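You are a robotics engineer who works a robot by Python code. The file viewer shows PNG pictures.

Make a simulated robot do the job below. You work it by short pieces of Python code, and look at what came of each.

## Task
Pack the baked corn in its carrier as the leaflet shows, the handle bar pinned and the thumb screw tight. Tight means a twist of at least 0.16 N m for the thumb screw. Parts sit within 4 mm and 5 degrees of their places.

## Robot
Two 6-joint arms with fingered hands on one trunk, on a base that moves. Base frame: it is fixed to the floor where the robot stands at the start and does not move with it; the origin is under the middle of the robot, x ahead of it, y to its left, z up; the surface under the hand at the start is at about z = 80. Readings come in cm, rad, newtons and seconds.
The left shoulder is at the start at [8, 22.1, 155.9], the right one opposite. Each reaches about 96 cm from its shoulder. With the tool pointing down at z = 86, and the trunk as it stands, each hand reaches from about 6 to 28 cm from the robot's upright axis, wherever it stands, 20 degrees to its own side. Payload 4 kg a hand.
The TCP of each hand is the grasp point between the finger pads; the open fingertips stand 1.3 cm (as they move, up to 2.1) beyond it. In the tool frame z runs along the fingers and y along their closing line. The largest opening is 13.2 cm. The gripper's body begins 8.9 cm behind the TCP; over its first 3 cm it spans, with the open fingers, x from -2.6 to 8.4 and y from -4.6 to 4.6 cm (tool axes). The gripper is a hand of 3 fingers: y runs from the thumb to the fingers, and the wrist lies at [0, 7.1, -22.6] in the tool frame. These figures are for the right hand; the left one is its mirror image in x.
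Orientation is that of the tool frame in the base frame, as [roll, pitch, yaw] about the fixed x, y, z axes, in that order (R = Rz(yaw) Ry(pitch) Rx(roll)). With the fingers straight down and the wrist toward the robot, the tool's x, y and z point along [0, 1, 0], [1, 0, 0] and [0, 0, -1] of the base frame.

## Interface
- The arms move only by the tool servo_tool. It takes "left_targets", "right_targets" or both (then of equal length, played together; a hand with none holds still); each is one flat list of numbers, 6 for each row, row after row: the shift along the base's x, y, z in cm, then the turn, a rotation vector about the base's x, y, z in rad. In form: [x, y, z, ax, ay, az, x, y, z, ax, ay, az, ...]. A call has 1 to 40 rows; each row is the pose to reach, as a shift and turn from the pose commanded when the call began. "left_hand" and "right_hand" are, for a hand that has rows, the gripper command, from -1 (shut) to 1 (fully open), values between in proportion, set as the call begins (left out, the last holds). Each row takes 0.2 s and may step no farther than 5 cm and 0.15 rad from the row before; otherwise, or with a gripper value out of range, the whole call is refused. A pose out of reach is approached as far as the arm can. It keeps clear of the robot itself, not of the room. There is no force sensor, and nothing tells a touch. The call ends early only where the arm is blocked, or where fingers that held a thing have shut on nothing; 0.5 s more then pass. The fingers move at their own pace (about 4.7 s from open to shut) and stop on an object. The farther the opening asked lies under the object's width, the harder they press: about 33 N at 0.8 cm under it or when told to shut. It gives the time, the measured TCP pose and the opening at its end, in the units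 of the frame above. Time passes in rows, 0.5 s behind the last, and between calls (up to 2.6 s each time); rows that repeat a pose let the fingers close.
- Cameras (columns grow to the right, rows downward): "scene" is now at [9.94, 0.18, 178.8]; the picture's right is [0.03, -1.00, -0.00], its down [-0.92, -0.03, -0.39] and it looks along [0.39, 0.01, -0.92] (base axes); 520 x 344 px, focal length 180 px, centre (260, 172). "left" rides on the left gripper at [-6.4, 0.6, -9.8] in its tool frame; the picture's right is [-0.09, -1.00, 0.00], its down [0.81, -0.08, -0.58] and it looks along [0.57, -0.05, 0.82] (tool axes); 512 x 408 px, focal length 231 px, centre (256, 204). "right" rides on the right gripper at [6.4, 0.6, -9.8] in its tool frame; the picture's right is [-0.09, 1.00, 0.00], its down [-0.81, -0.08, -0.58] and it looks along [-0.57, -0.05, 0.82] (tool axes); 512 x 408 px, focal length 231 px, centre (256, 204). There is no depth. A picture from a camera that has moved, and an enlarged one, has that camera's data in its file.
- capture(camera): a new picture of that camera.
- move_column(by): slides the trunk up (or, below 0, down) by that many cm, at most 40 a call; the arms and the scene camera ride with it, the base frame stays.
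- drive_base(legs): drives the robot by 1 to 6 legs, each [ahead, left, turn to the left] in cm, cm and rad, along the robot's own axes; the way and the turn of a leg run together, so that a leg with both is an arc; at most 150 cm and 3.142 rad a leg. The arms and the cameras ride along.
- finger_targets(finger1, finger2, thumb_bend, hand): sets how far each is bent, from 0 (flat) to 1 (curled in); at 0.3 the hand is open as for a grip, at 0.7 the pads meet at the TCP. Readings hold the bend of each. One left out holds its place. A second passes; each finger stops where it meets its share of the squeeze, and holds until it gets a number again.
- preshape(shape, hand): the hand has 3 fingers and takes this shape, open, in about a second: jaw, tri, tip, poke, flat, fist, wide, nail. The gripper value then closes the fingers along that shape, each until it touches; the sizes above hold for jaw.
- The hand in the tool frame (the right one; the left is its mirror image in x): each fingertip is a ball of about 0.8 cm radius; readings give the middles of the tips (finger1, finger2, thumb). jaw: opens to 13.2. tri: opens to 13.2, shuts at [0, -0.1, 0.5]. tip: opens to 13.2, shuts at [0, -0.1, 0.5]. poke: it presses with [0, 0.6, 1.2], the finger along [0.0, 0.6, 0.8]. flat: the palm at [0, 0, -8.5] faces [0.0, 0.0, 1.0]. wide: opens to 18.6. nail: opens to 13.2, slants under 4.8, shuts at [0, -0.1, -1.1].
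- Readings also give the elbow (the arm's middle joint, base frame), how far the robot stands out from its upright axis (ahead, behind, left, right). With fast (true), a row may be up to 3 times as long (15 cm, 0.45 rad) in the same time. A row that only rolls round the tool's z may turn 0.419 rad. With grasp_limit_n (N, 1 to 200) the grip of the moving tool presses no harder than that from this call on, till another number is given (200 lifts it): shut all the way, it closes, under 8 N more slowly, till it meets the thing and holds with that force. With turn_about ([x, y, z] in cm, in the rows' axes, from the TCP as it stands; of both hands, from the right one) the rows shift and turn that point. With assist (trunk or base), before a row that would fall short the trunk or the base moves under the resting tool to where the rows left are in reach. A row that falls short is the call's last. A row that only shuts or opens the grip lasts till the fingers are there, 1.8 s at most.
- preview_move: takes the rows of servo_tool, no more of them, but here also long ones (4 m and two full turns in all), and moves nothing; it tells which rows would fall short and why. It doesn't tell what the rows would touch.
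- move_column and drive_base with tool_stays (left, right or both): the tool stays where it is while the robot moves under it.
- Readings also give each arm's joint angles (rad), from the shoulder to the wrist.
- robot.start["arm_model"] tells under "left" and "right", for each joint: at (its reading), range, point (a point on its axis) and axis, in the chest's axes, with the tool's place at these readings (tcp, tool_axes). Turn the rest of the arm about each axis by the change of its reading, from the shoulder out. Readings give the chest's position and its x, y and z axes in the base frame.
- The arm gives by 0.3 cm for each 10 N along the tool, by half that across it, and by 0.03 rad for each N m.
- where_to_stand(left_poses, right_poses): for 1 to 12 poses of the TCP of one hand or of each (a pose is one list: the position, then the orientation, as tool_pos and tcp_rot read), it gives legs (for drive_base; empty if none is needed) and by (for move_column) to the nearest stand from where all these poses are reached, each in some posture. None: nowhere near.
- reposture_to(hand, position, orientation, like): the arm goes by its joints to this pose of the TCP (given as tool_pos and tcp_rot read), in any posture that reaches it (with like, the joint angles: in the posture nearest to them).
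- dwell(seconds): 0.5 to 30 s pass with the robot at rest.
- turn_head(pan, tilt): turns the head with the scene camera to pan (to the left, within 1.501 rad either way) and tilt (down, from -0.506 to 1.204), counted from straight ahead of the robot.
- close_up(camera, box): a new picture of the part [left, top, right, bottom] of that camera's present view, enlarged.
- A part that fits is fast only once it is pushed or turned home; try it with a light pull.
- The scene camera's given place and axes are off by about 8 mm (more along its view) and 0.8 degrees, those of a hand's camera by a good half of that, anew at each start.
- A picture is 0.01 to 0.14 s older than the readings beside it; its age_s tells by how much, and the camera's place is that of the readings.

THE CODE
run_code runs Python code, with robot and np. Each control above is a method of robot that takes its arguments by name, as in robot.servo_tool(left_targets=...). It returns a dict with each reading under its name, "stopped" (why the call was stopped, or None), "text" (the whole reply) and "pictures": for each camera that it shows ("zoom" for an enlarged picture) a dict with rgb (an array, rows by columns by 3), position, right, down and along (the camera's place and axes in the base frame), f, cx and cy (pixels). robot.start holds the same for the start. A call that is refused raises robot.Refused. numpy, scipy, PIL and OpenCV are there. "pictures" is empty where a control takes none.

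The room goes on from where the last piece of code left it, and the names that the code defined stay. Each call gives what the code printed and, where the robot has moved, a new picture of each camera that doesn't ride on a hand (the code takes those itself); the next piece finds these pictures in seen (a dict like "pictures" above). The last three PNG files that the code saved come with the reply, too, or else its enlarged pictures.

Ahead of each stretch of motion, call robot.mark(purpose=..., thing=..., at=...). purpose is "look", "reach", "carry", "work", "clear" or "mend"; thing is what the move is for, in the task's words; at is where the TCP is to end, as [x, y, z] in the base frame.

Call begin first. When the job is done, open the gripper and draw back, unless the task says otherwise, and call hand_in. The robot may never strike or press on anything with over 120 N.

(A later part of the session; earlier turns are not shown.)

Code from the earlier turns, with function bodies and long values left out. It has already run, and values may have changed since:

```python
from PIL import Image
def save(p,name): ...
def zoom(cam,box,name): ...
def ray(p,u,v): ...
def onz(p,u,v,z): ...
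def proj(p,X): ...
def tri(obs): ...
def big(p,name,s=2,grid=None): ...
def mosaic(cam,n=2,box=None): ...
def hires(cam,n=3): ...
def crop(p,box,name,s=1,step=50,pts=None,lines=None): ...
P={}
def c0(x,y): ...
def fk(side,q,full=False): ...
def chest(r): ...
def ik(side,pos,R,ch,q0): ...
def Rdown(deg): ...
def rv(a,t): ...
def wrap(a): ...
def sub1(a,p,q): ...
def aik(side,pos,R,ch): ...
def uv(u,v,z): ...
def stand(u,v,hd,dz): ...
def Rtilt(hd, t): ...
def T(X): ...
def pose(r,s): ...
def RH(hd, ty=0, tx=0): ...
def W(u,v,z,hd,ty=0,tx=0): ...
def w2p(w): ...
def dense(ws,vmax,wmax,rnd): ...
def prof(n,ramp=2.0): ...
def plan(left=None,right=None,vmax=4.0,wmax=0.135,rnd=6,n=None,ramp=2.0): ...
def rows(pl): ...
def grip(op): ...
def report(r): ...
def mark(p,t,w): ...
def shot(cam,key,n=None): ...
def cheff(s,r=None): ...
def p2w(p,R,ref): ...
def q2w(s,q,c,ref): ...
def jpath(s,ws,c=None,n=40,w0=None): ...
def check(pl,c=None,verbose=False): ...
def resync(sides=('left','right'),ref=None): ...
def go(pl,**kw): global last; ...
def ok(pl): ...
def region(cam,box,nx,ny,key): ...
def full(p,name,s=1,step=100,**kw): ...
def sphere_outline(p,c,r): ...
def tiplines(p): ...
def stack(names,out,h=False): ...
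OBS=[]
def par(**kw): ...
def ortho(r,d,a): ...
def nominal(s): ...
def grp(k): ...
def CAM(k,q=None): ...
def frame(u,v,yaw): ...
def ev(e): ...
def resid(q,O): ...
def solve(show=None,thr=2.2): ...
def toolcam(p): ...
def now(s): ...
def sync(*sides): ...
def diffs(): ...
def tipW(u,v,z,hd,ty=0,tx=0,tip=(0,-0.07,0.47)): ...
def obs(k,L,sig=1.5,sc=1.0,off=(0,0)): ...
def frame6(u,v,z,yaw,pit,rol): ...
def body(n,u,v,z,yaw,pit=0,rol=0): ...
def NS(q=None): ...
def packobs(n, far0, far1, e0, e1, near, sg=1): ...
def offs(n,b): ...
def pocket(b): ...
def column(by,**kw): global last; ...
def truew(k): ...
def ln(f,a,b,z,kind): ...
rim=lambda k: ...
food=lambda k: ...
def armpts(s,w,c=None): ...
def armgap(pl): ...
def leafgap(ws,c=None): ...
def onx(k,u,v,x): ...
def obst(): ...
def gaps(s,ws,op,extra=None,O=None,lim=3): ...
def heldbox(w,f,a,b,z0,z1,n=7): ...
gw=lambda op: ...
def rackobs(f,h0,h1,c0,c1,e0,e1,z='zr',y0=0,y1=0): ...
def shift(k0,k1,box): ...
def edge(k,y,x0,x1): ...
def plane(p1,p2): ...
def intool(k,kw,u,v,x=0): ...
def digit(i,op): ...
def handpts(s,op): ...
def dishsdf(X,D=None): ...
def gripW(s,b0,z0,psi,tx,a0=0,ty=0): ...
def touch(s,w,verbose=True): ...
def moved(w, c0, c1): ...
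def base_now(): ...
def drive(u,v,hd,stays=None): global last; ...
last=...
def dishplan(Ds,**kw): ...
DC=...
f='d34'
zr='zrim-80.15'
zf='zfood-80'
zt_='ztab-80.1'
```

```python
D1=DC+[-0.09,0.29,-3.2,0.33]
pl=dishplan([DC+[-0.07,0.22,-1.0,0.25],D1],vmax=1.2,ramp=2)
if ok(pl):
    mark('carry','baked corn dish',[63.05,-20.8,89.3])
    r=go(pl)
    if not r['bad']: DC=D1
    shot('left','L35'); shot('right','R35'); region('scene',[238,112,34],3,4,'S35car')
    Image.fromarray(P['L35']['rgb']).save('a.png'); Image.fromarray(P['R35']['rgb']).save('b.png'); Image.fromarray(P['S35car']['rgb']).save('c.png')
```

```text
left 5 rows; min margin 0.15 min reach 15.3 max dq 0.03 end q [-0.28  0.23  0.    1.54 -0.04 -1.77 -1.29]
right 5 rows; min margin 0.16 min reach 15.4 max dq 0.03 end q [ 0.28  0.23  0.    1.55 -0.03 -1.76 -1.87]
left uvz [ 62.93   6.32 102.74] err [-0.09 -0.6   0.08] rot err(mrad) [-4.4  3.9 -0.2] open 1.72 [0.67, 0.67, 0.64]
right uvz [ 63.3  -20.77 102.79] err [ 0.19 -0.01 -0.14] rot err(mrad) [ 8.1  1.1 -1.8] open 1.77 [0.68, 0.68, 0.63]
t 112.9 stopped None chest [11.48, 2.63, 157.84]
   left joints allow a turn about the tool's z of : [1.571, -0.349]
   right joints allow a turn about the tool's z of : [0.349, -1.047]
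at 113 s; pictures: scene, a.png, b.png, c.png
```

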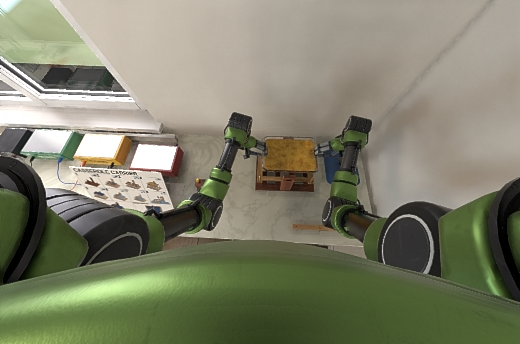

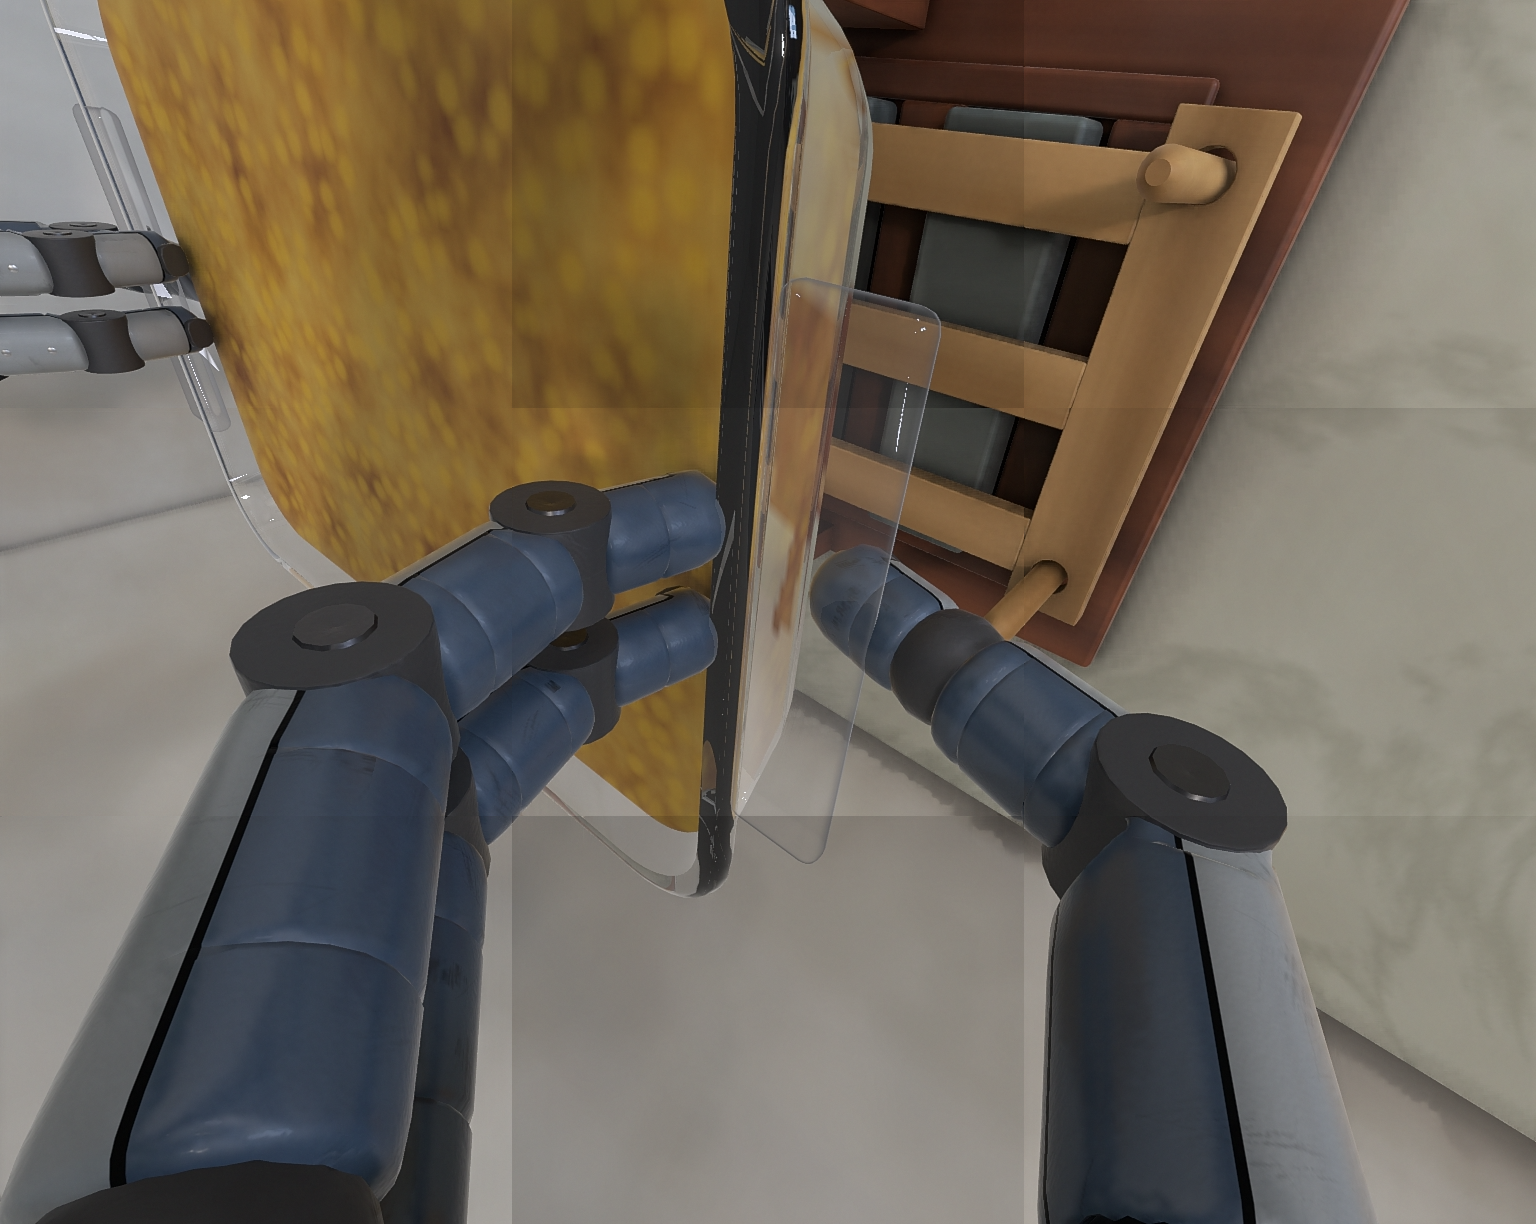

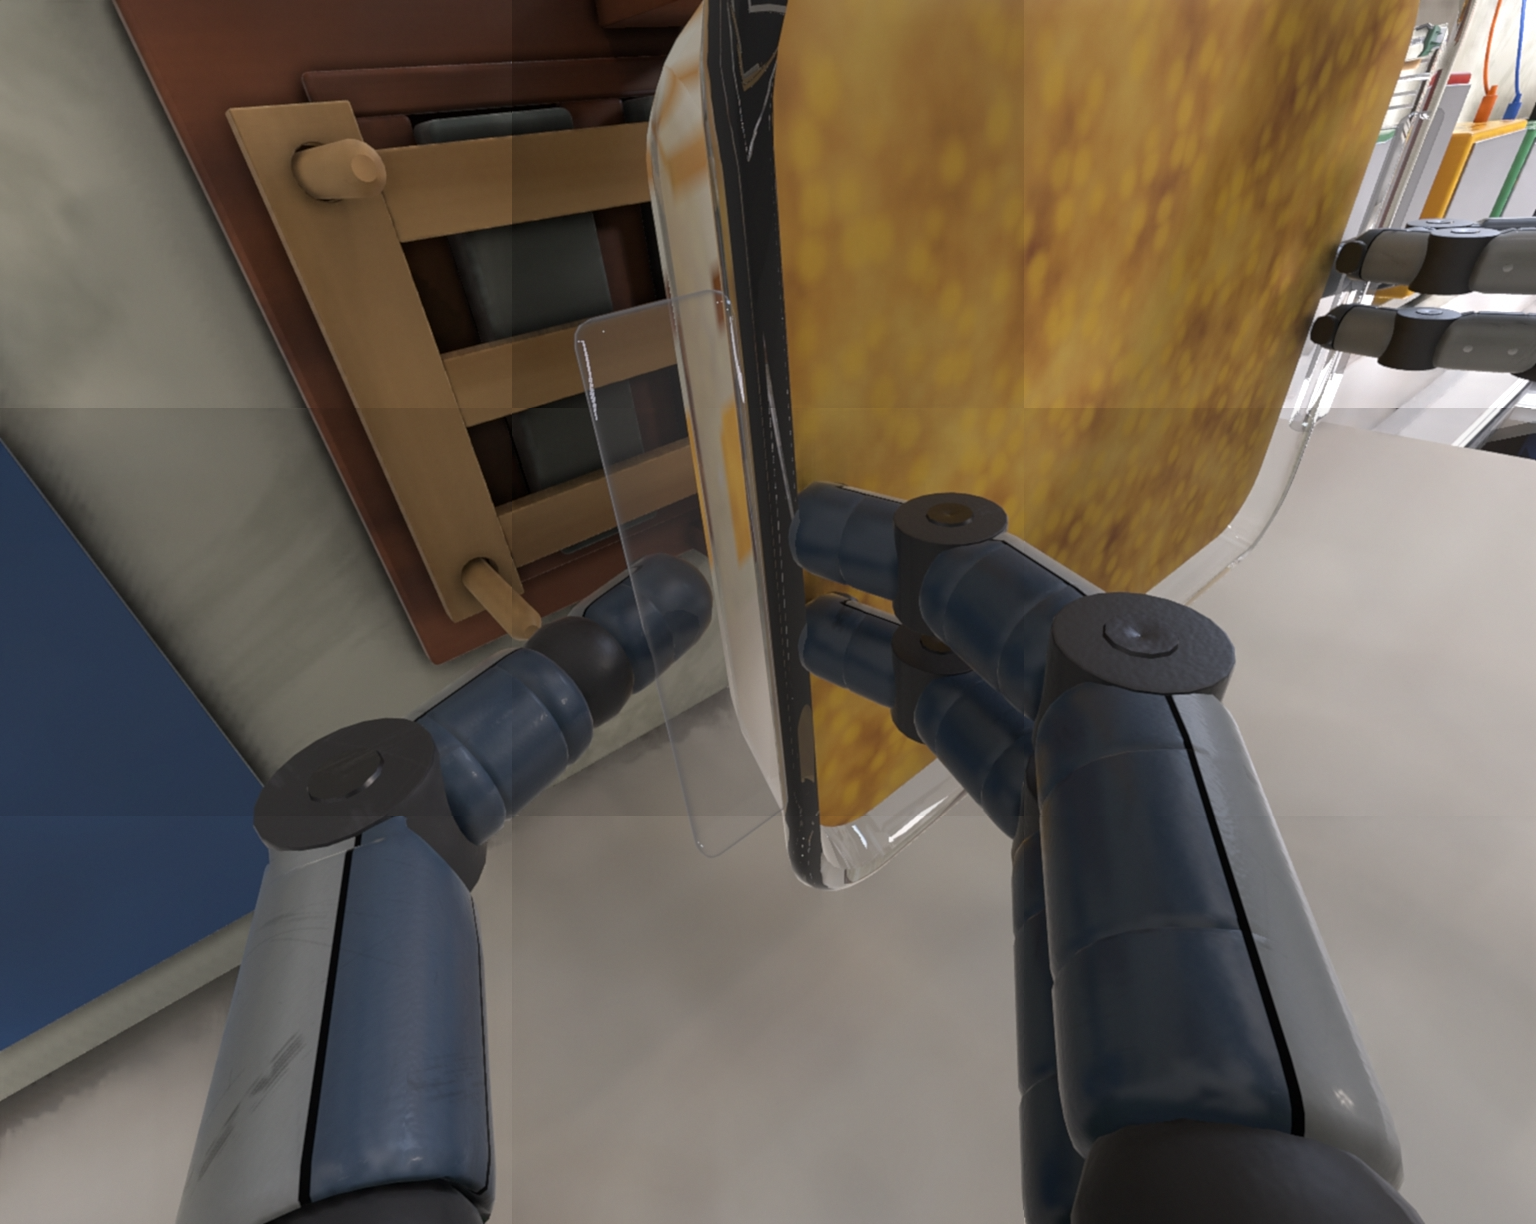

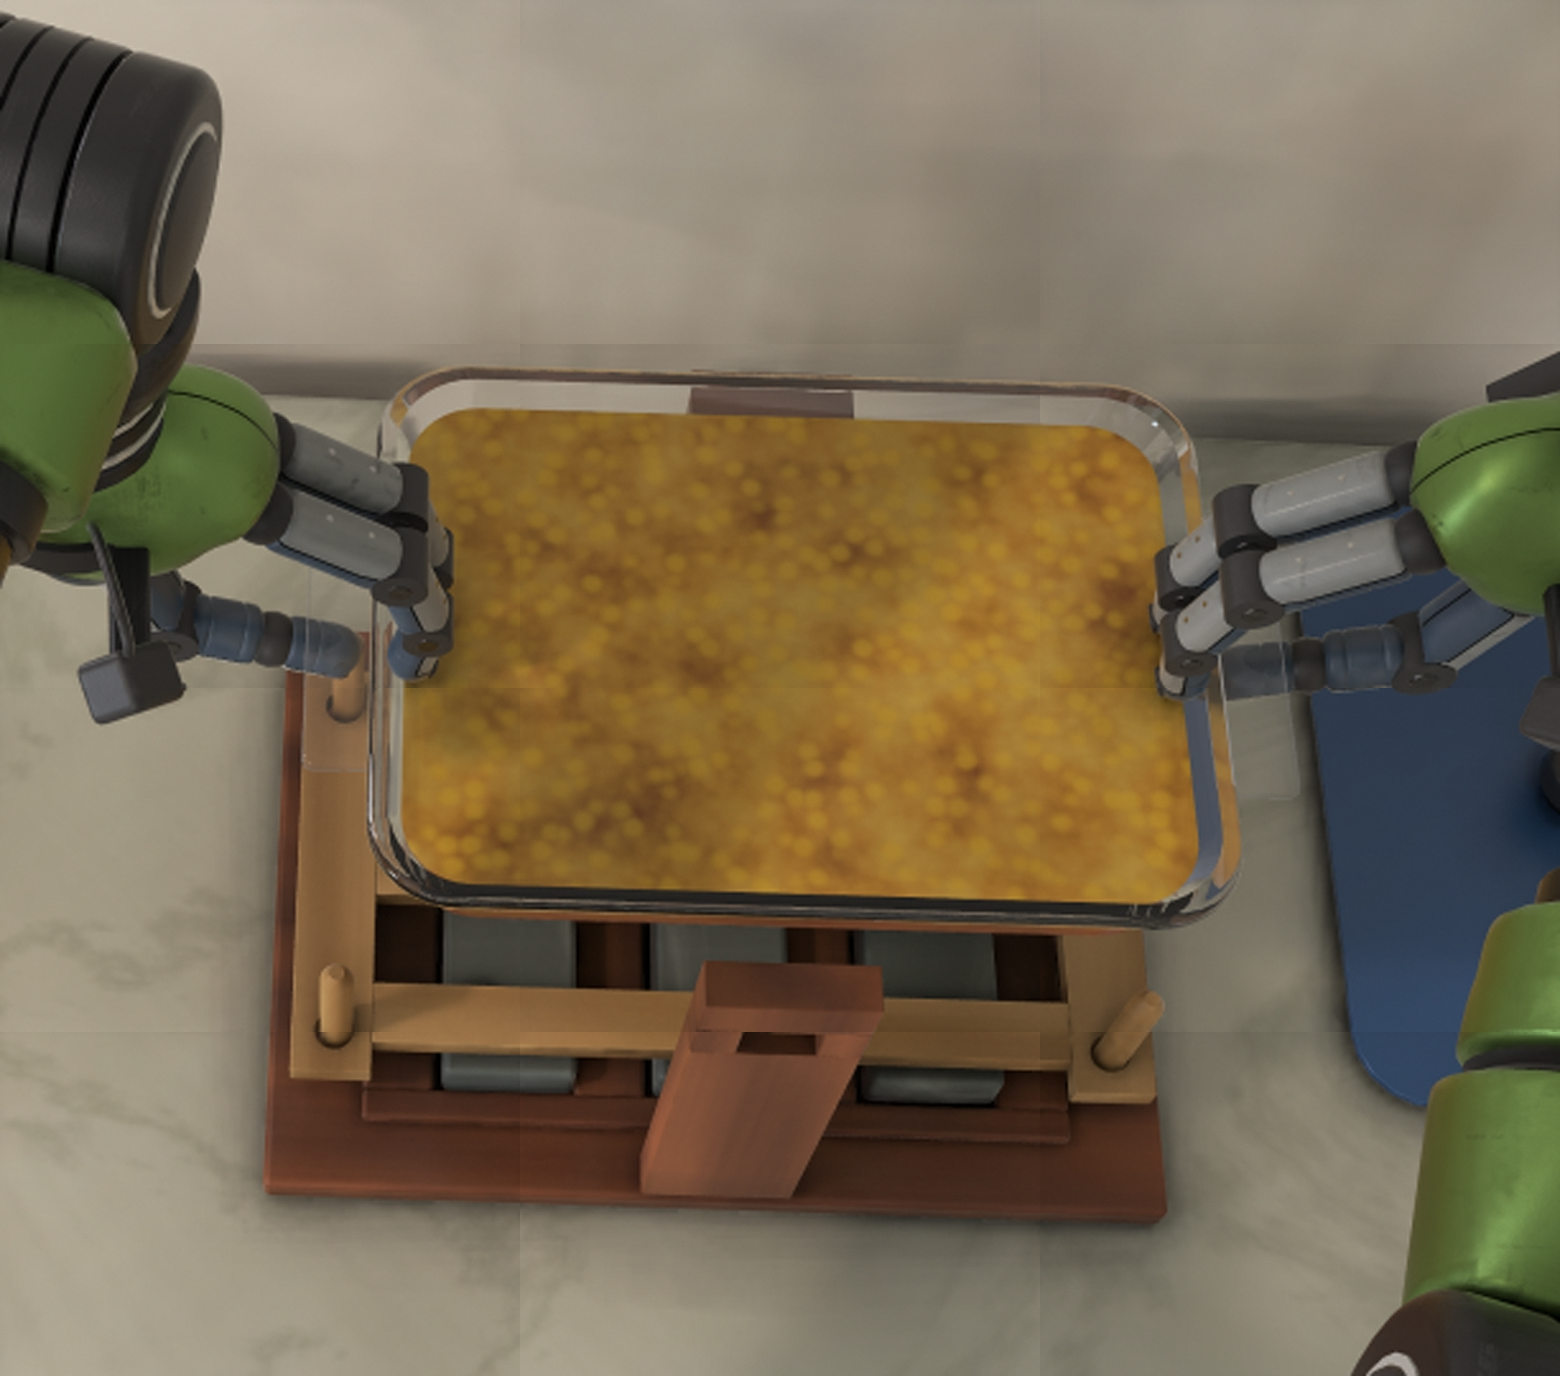

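```python
body('d35',63.1,-7.4,98,0.5,(0,1.0),(0,1.0)); f='d35'
obs('L35',[('car(-da,db,zd)',1157,173),('car(A,B,zb)',1087,667),('k28(-ra,rb,0)',1302,112),('k28(ra,rb,0)',1074,625),('car(-Ai,wb,zb)',923,27),
  ('d35(-Ta,Tb,ztab-80.25)',944,312,5),('d35(Ta,Tb,%s)'%zt_,819,870,4),(ln(f,'Da','Db',zr,'F'),545,792,3),(ln(f,'Da','Db',zr,'F'),661,885,3),(ln(f,'Fa','Fb',zf,'F'),560,756,3),(ln(f,'Fa','Fb',zf,'R'),98,3,3),(ln(f,'Fa','Fb',zf,'R'),251,440,3)],2)
obs('R35',[('car(-da,-db,zd)',366,169),('car(da,-db,zd)',532,633),('car(A,-B,zb)',435,666),('k28(-ra,-rb,0)',225,108),('k28(ra,-rb,0)',456,623),('car(-Ai,-wb,zb)',602,27),
  ('d35(-Ta,-Tb,ztab-80.25)',571,325,5),('d35(Ta,-Tb,%s)'%zt_,703,864,4),(ln(f,'Da','Db',zr,'F'),880,870,3),(ln(f,'Da','Db',zr,'F'),962,800,3),(ln(f,'Fa','Fb',zf,'F'),920,776,3),(ln(f,'Fa','Fb',zf,'F'),1190,562,3),(ln(f,'Fa','Fb',zf,'L'),1416,10,3),(ln(f,'Fa','Fb',zf,'L'),1276,430,3)],2)
obs('S35car',[(ln(f,'Da','Db',zr,'F'),480,366),(ln(f,'Da','Db',zr,'F'),1110,385),(ln(f,'Da','Db',zr,'N'),480,908,4),(ln(f,'Da','Db',zr,'N'),1150,928,4),(ln(f,'Da','Db',zr,'R'),1240,840),(ln(f,'Da','Db',zr,'L'),366,810),
  (ln(f,'Fa','Fb',zf,'F'),480,408),(ln(f,'Fa','Fb',zf,'F'),1085,426),(ln(f,'Fa','Fb',zf,'R'),1193,800),('d35(-Ta,Tb,%s)'%zt_,300,770),('d35(-Ta,-Tb,%s)'%zt_,1301,800,3),
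  ('car(-da,db,zd)',336,971),('car(-da,-db,zd)',1152,997.5),('car(-Ai,wb,zu)',704,961.5),('car(-Ai,-wb,zu)',881,966.5),('car(-A,-wb,zu)',884,1011.5),('car(A,wb,zu)',692,388),('car(A,-wb,zu)',853,393),('k28(-ra,rb,0)',291,1072.5),('k28(-ra,-rb,0)',1156,1097.5)],2)
solve('^(d35|car|Da|Db|Ai|db)')
print(truew('L35'),truew('R35'))
```

```text
rms 0.624526122466682
  big S13parts dish(-Ta,Tb,ztab-.1) [-3.65  4.49]
  big R28 car(-Ai,-wb,zb) [-4.55 -0.49]
  big L30 (dish(Da,Db,zrim-.15),dish(Da,-Db,zrim-.15)) [-4.42  0.  ]
  big L34 (d34(Fa,Fb,zfood-80),d34(Fa,-Fb,zfood-80)) [-9.22  0.  ]
  big L35 (d35(Fa,Fb,zfood-80),d35(Fa,-Fb,zfood-80)) [-8.9  0. ]
  big S35car car(A,wb,zu) [ -0.83 -15.7 ]
  big S35car car(A,-wb,zu) [ -0.77 -15.96]
car_u=63.10(0.03); car_v=-7.35(0.02); car_y=0.47(0.05); Ai=10.30(0.02); db=14.40(0.01); Da=9.99(0.03); Db=13.54(0.02); d35_u=63.14(0.05); d35_v=-7.33(0.04); d35_z=98.03(0.06); d35_y=0.70(0.14); d35_p=0.33(0.22); d35_r=0.26(0.15)
[  62.77    6.23  102.94 -104.25    0.25   38.13] [ 63.3  -20.79 102.7   75.68  -0.07  38.73]
at 113 s; pictures: none, as the robot has not moved
```

```python
OBS[:]=[o for o in OBS if not(o[0]=='S35car' and o[1].startswith('car(A,'))]
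r=column(-4.0); DC=DC+[0,0,-4,0]
region('scene',[238,108,36],3,4,'S36car'); shot('right','R36')
Image.fromarray(P['S36car']['rgb']).save('c.png'); Image.fromarray(P['R36']['rgb']).resize((768,612)).save('b.png')
```

```text
left uvz [62.7   6.29 98.98] err [-0.32 -0.63  0.32] rot err(mrad) [-1.4  3.   0.8] open 1.72 [0.67, 0.67, 0.64]
right uvz [ 63.18 -20.85  98.68] err [ 0.07 -0.08 -0.25] rot err(mrad) [10.1  1.1 -0.8] open 1.77 [0.68, 0.68, 0.63]
t 114.1 stopped None chest [11.47, 2.78, 153.8]
at 114 s; pictures: scene, c.png, b.png
```

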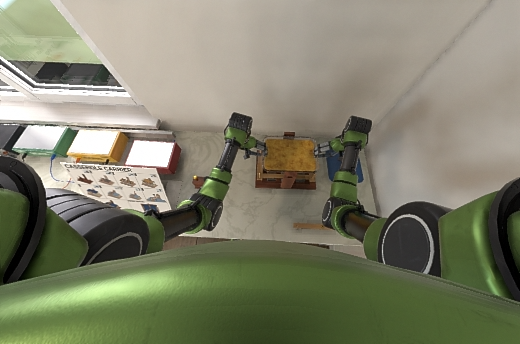

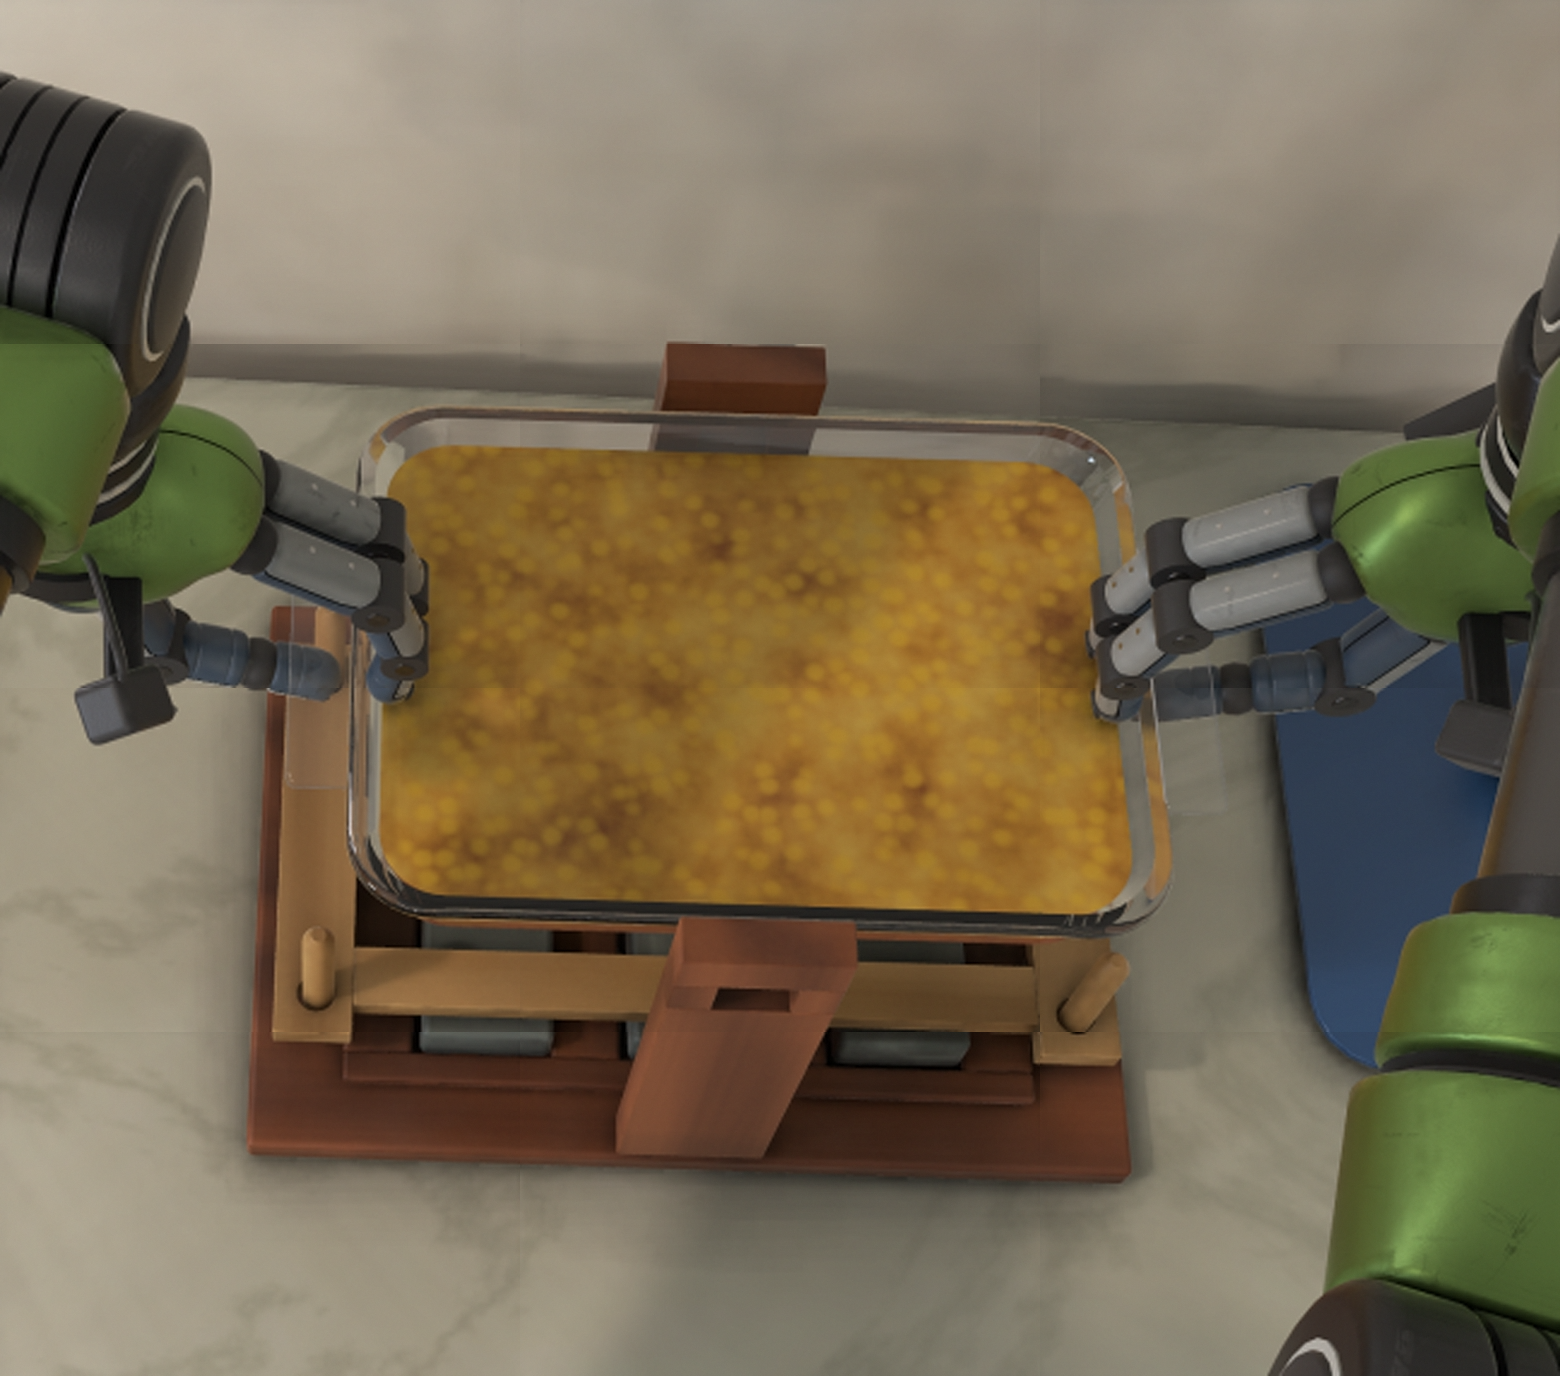

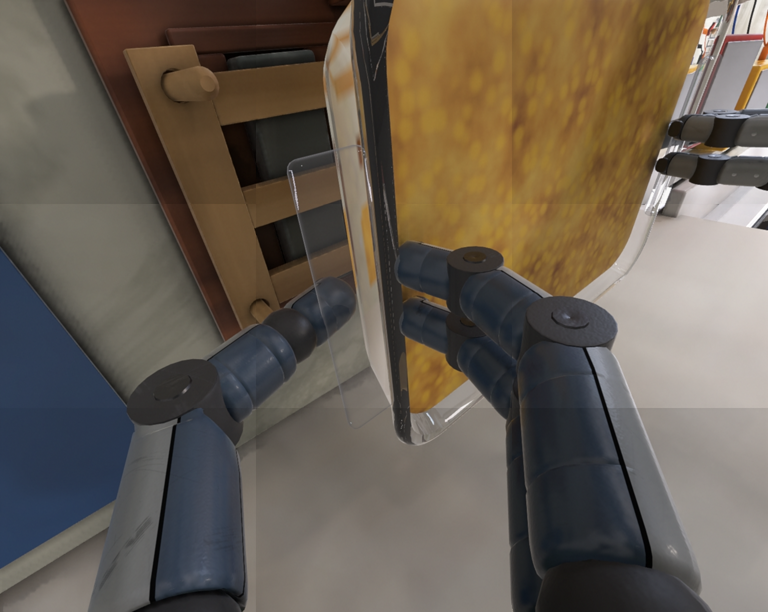

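```python
r=column(-8.5); DC=DC+[0,0,-8.5,0]
region('scene',[236,100,38],3,4,'S37car'); shot('right','R37'); shot('left','L37')
Image.fromarray(P['L37']['rgb']).save('a.png'); Image.fromarray(P['R37']['rgb']).save('b.png'); Image.fromarray(P['S37car']['rgb']).save('c.png')
```

```text
left uvz [62.86  6.34 90.4 ] err [-0.15 -0.59  0.24] rot err(mrad) [-1.4  3.   2.8] open 1.72 [0.67, 0.67, 0.64]
right uvz [ 63.31 -20.82  90.23] err [ 0.2  -0.06 -0.2 ] rot err(mrad) [10.1  1.1 -0.8] open 1.76 [0.68, 0.68, 0.63]
t 115.7 stopped None chest [11.58, 2.68, 145.32]
at 116 s; pictures: scene, a.png, b.png, c.png
```

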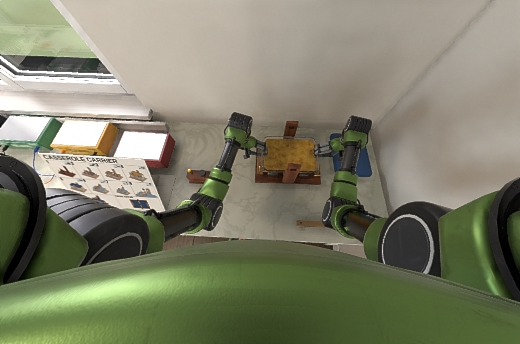

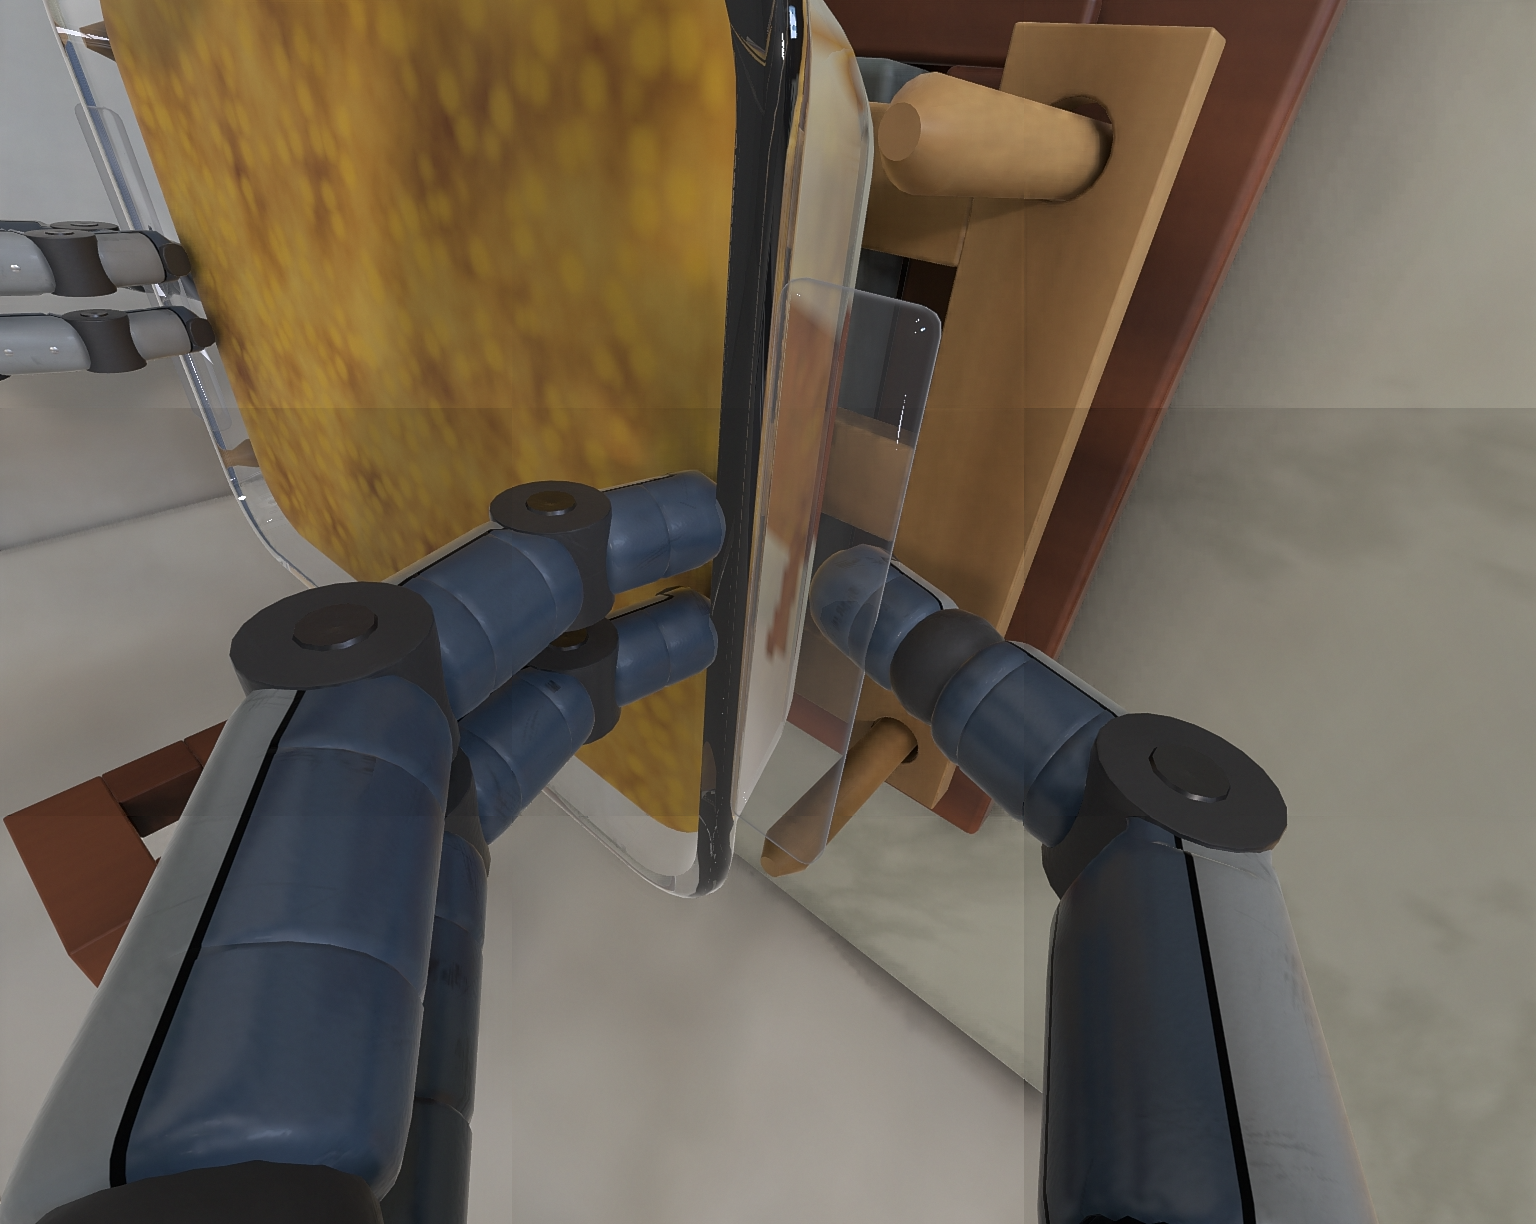

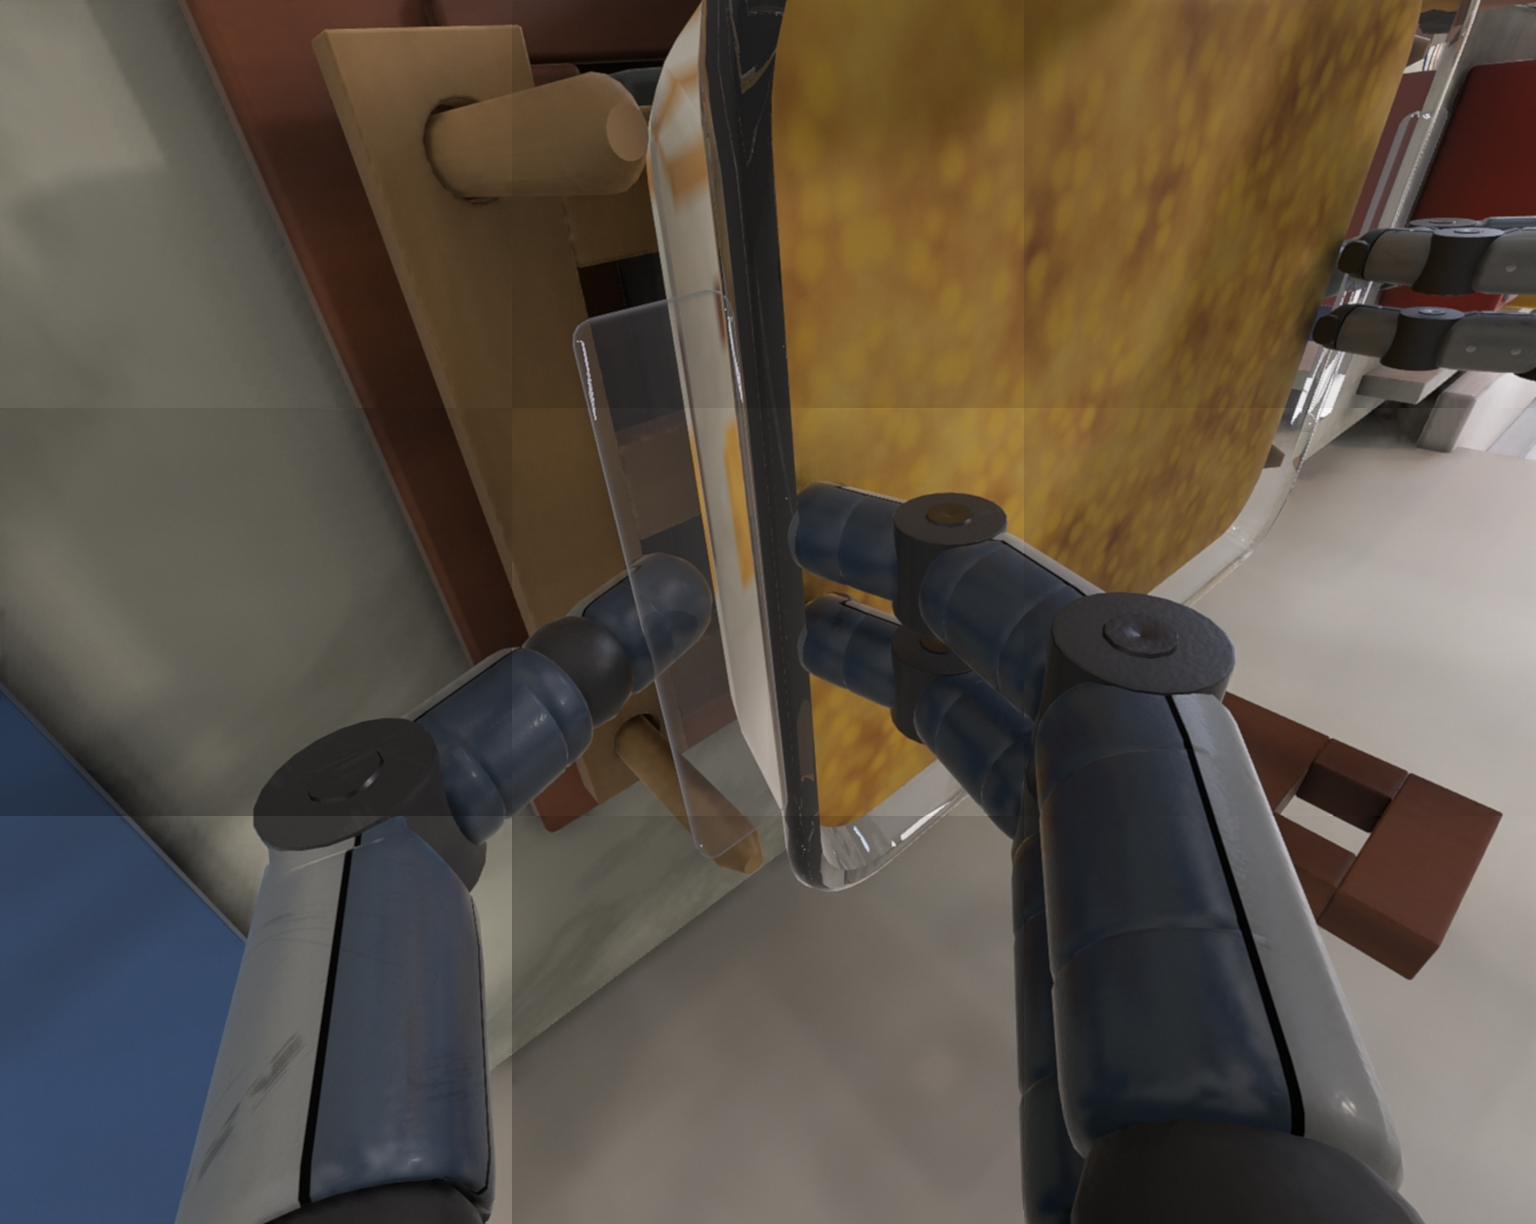

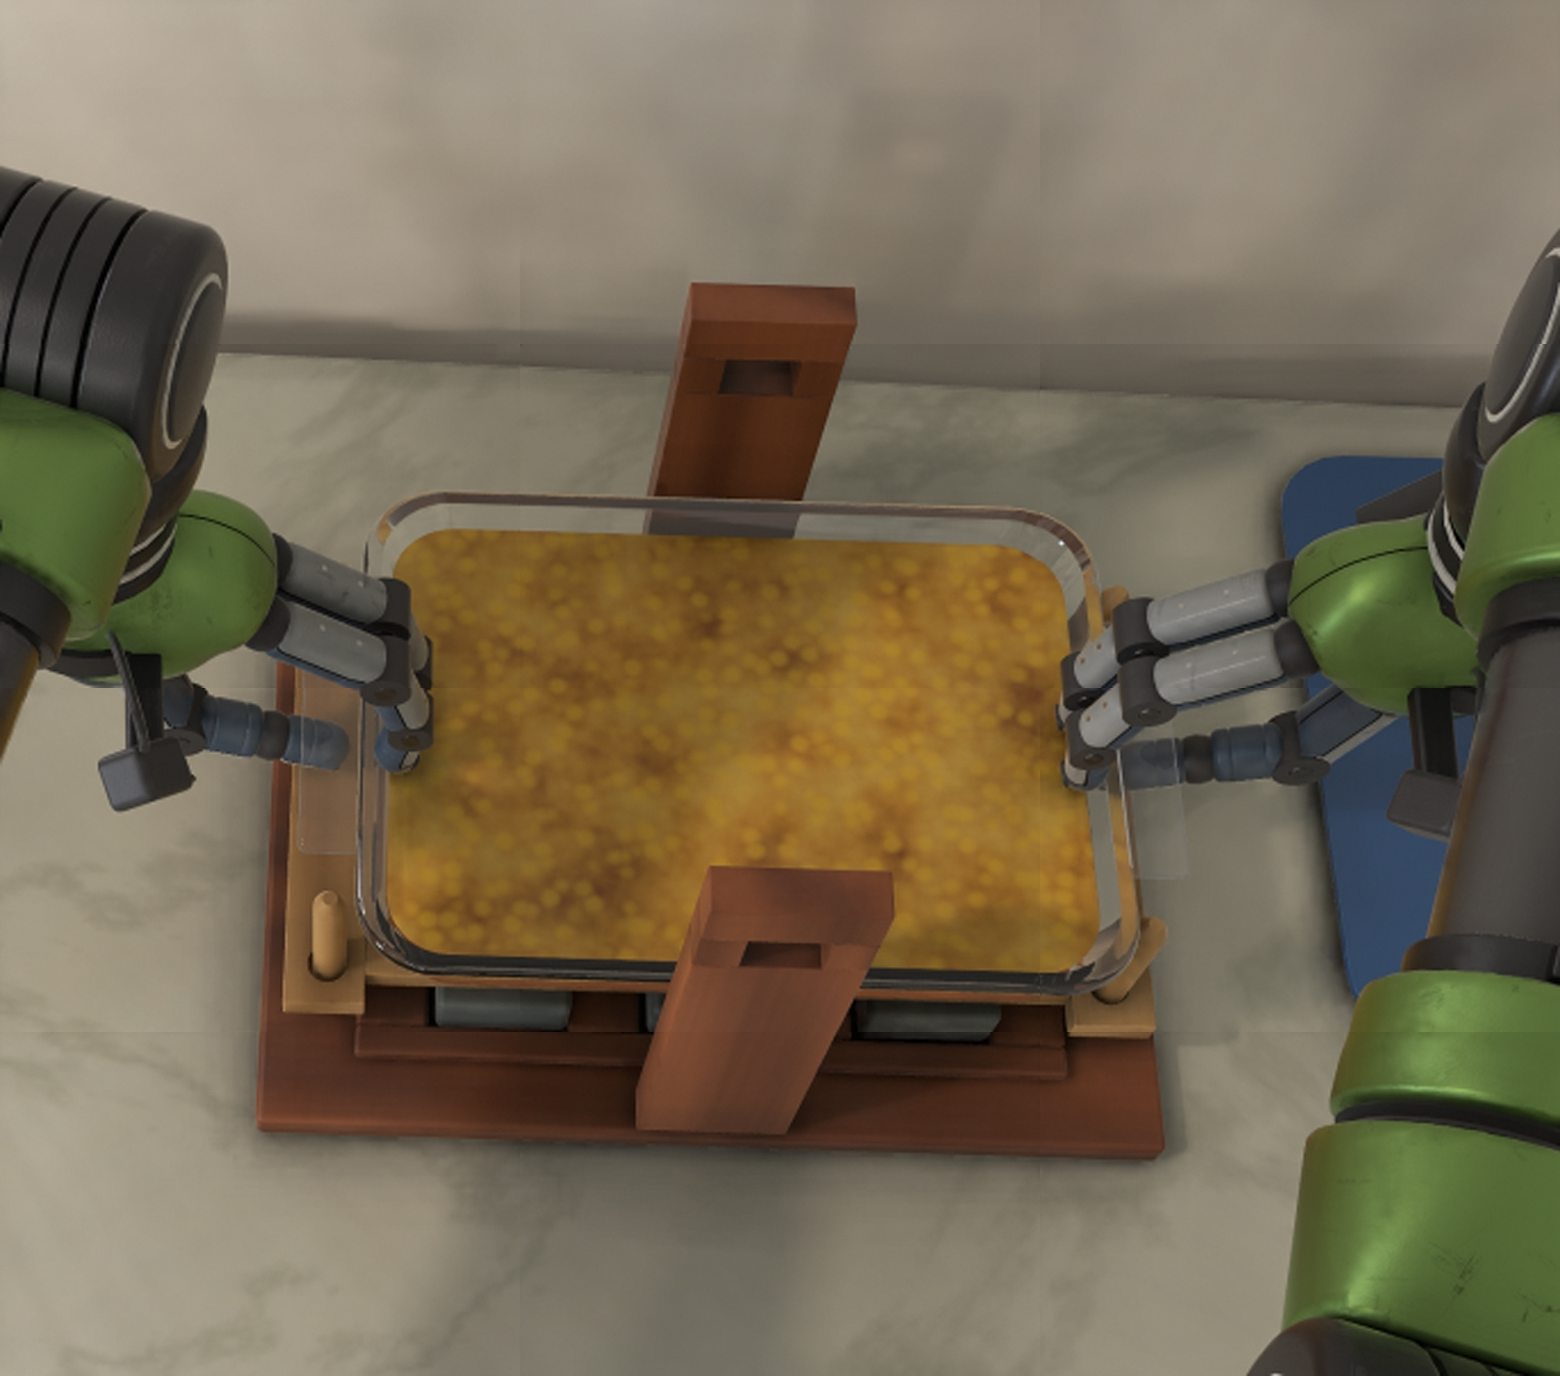

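```python
D1=DC+[-0.03,0,-1.15,-0.1]
pl=dishplan([D1],vmax=0.6,ramp=2)
if ok(pl):
    r=go(pl)
    if not r['bad']: DC=D1
    shot('right','R38'); shot('left','L38')
    Image.fromarray(P['L38']['rgb']).save('a.png'); Image.fromarray(P['R38']['rgb']).save('b.png')
crop(P['R37'],[1220,680,1536,1000],'c1.png',3); crop(P['L37'],[0,700,316,1020],'c2.png',3); stack(['c1.png','c2.png'],'c.png',True)
```

```text
left 4 rows; min margin 0.24 min reach 14.6 max dq 0.01 end q [-0.28  0.23  0.    1.51 -0.03 -1.74 -1.29]
right 4 rows; min margin 0.25 min reach 14.6 max dq 0.01 end q [ 0.28  0.23  0.    1.51 -0.03 -1.73 -1.86]
left uvz [62.89  6.3  89.35] err [-0.12 -0.62  0.34] rot err(mrad) [-0.4  2.   3.5] open 1.66 [0.67, 0.67, 0.65]
right uvz [ 63.31 -20.85  89.25] err [ 0.26 -0.08 -0.03] rot err(mrad) [ 7.1 -0.9  1.9] open 1.73 [0.68, 0.68, 0.64]
t 116.7 stopped None chest [11.45, 2.76, 145.42]
   left joints allow a turn about the tool's z of : [1.571, -0.524]
   right joints allow a turn about the tool's z of : [0.524, -1.047]
at 117 s; pictures: scene, c1.png, c2.png, c.png
```

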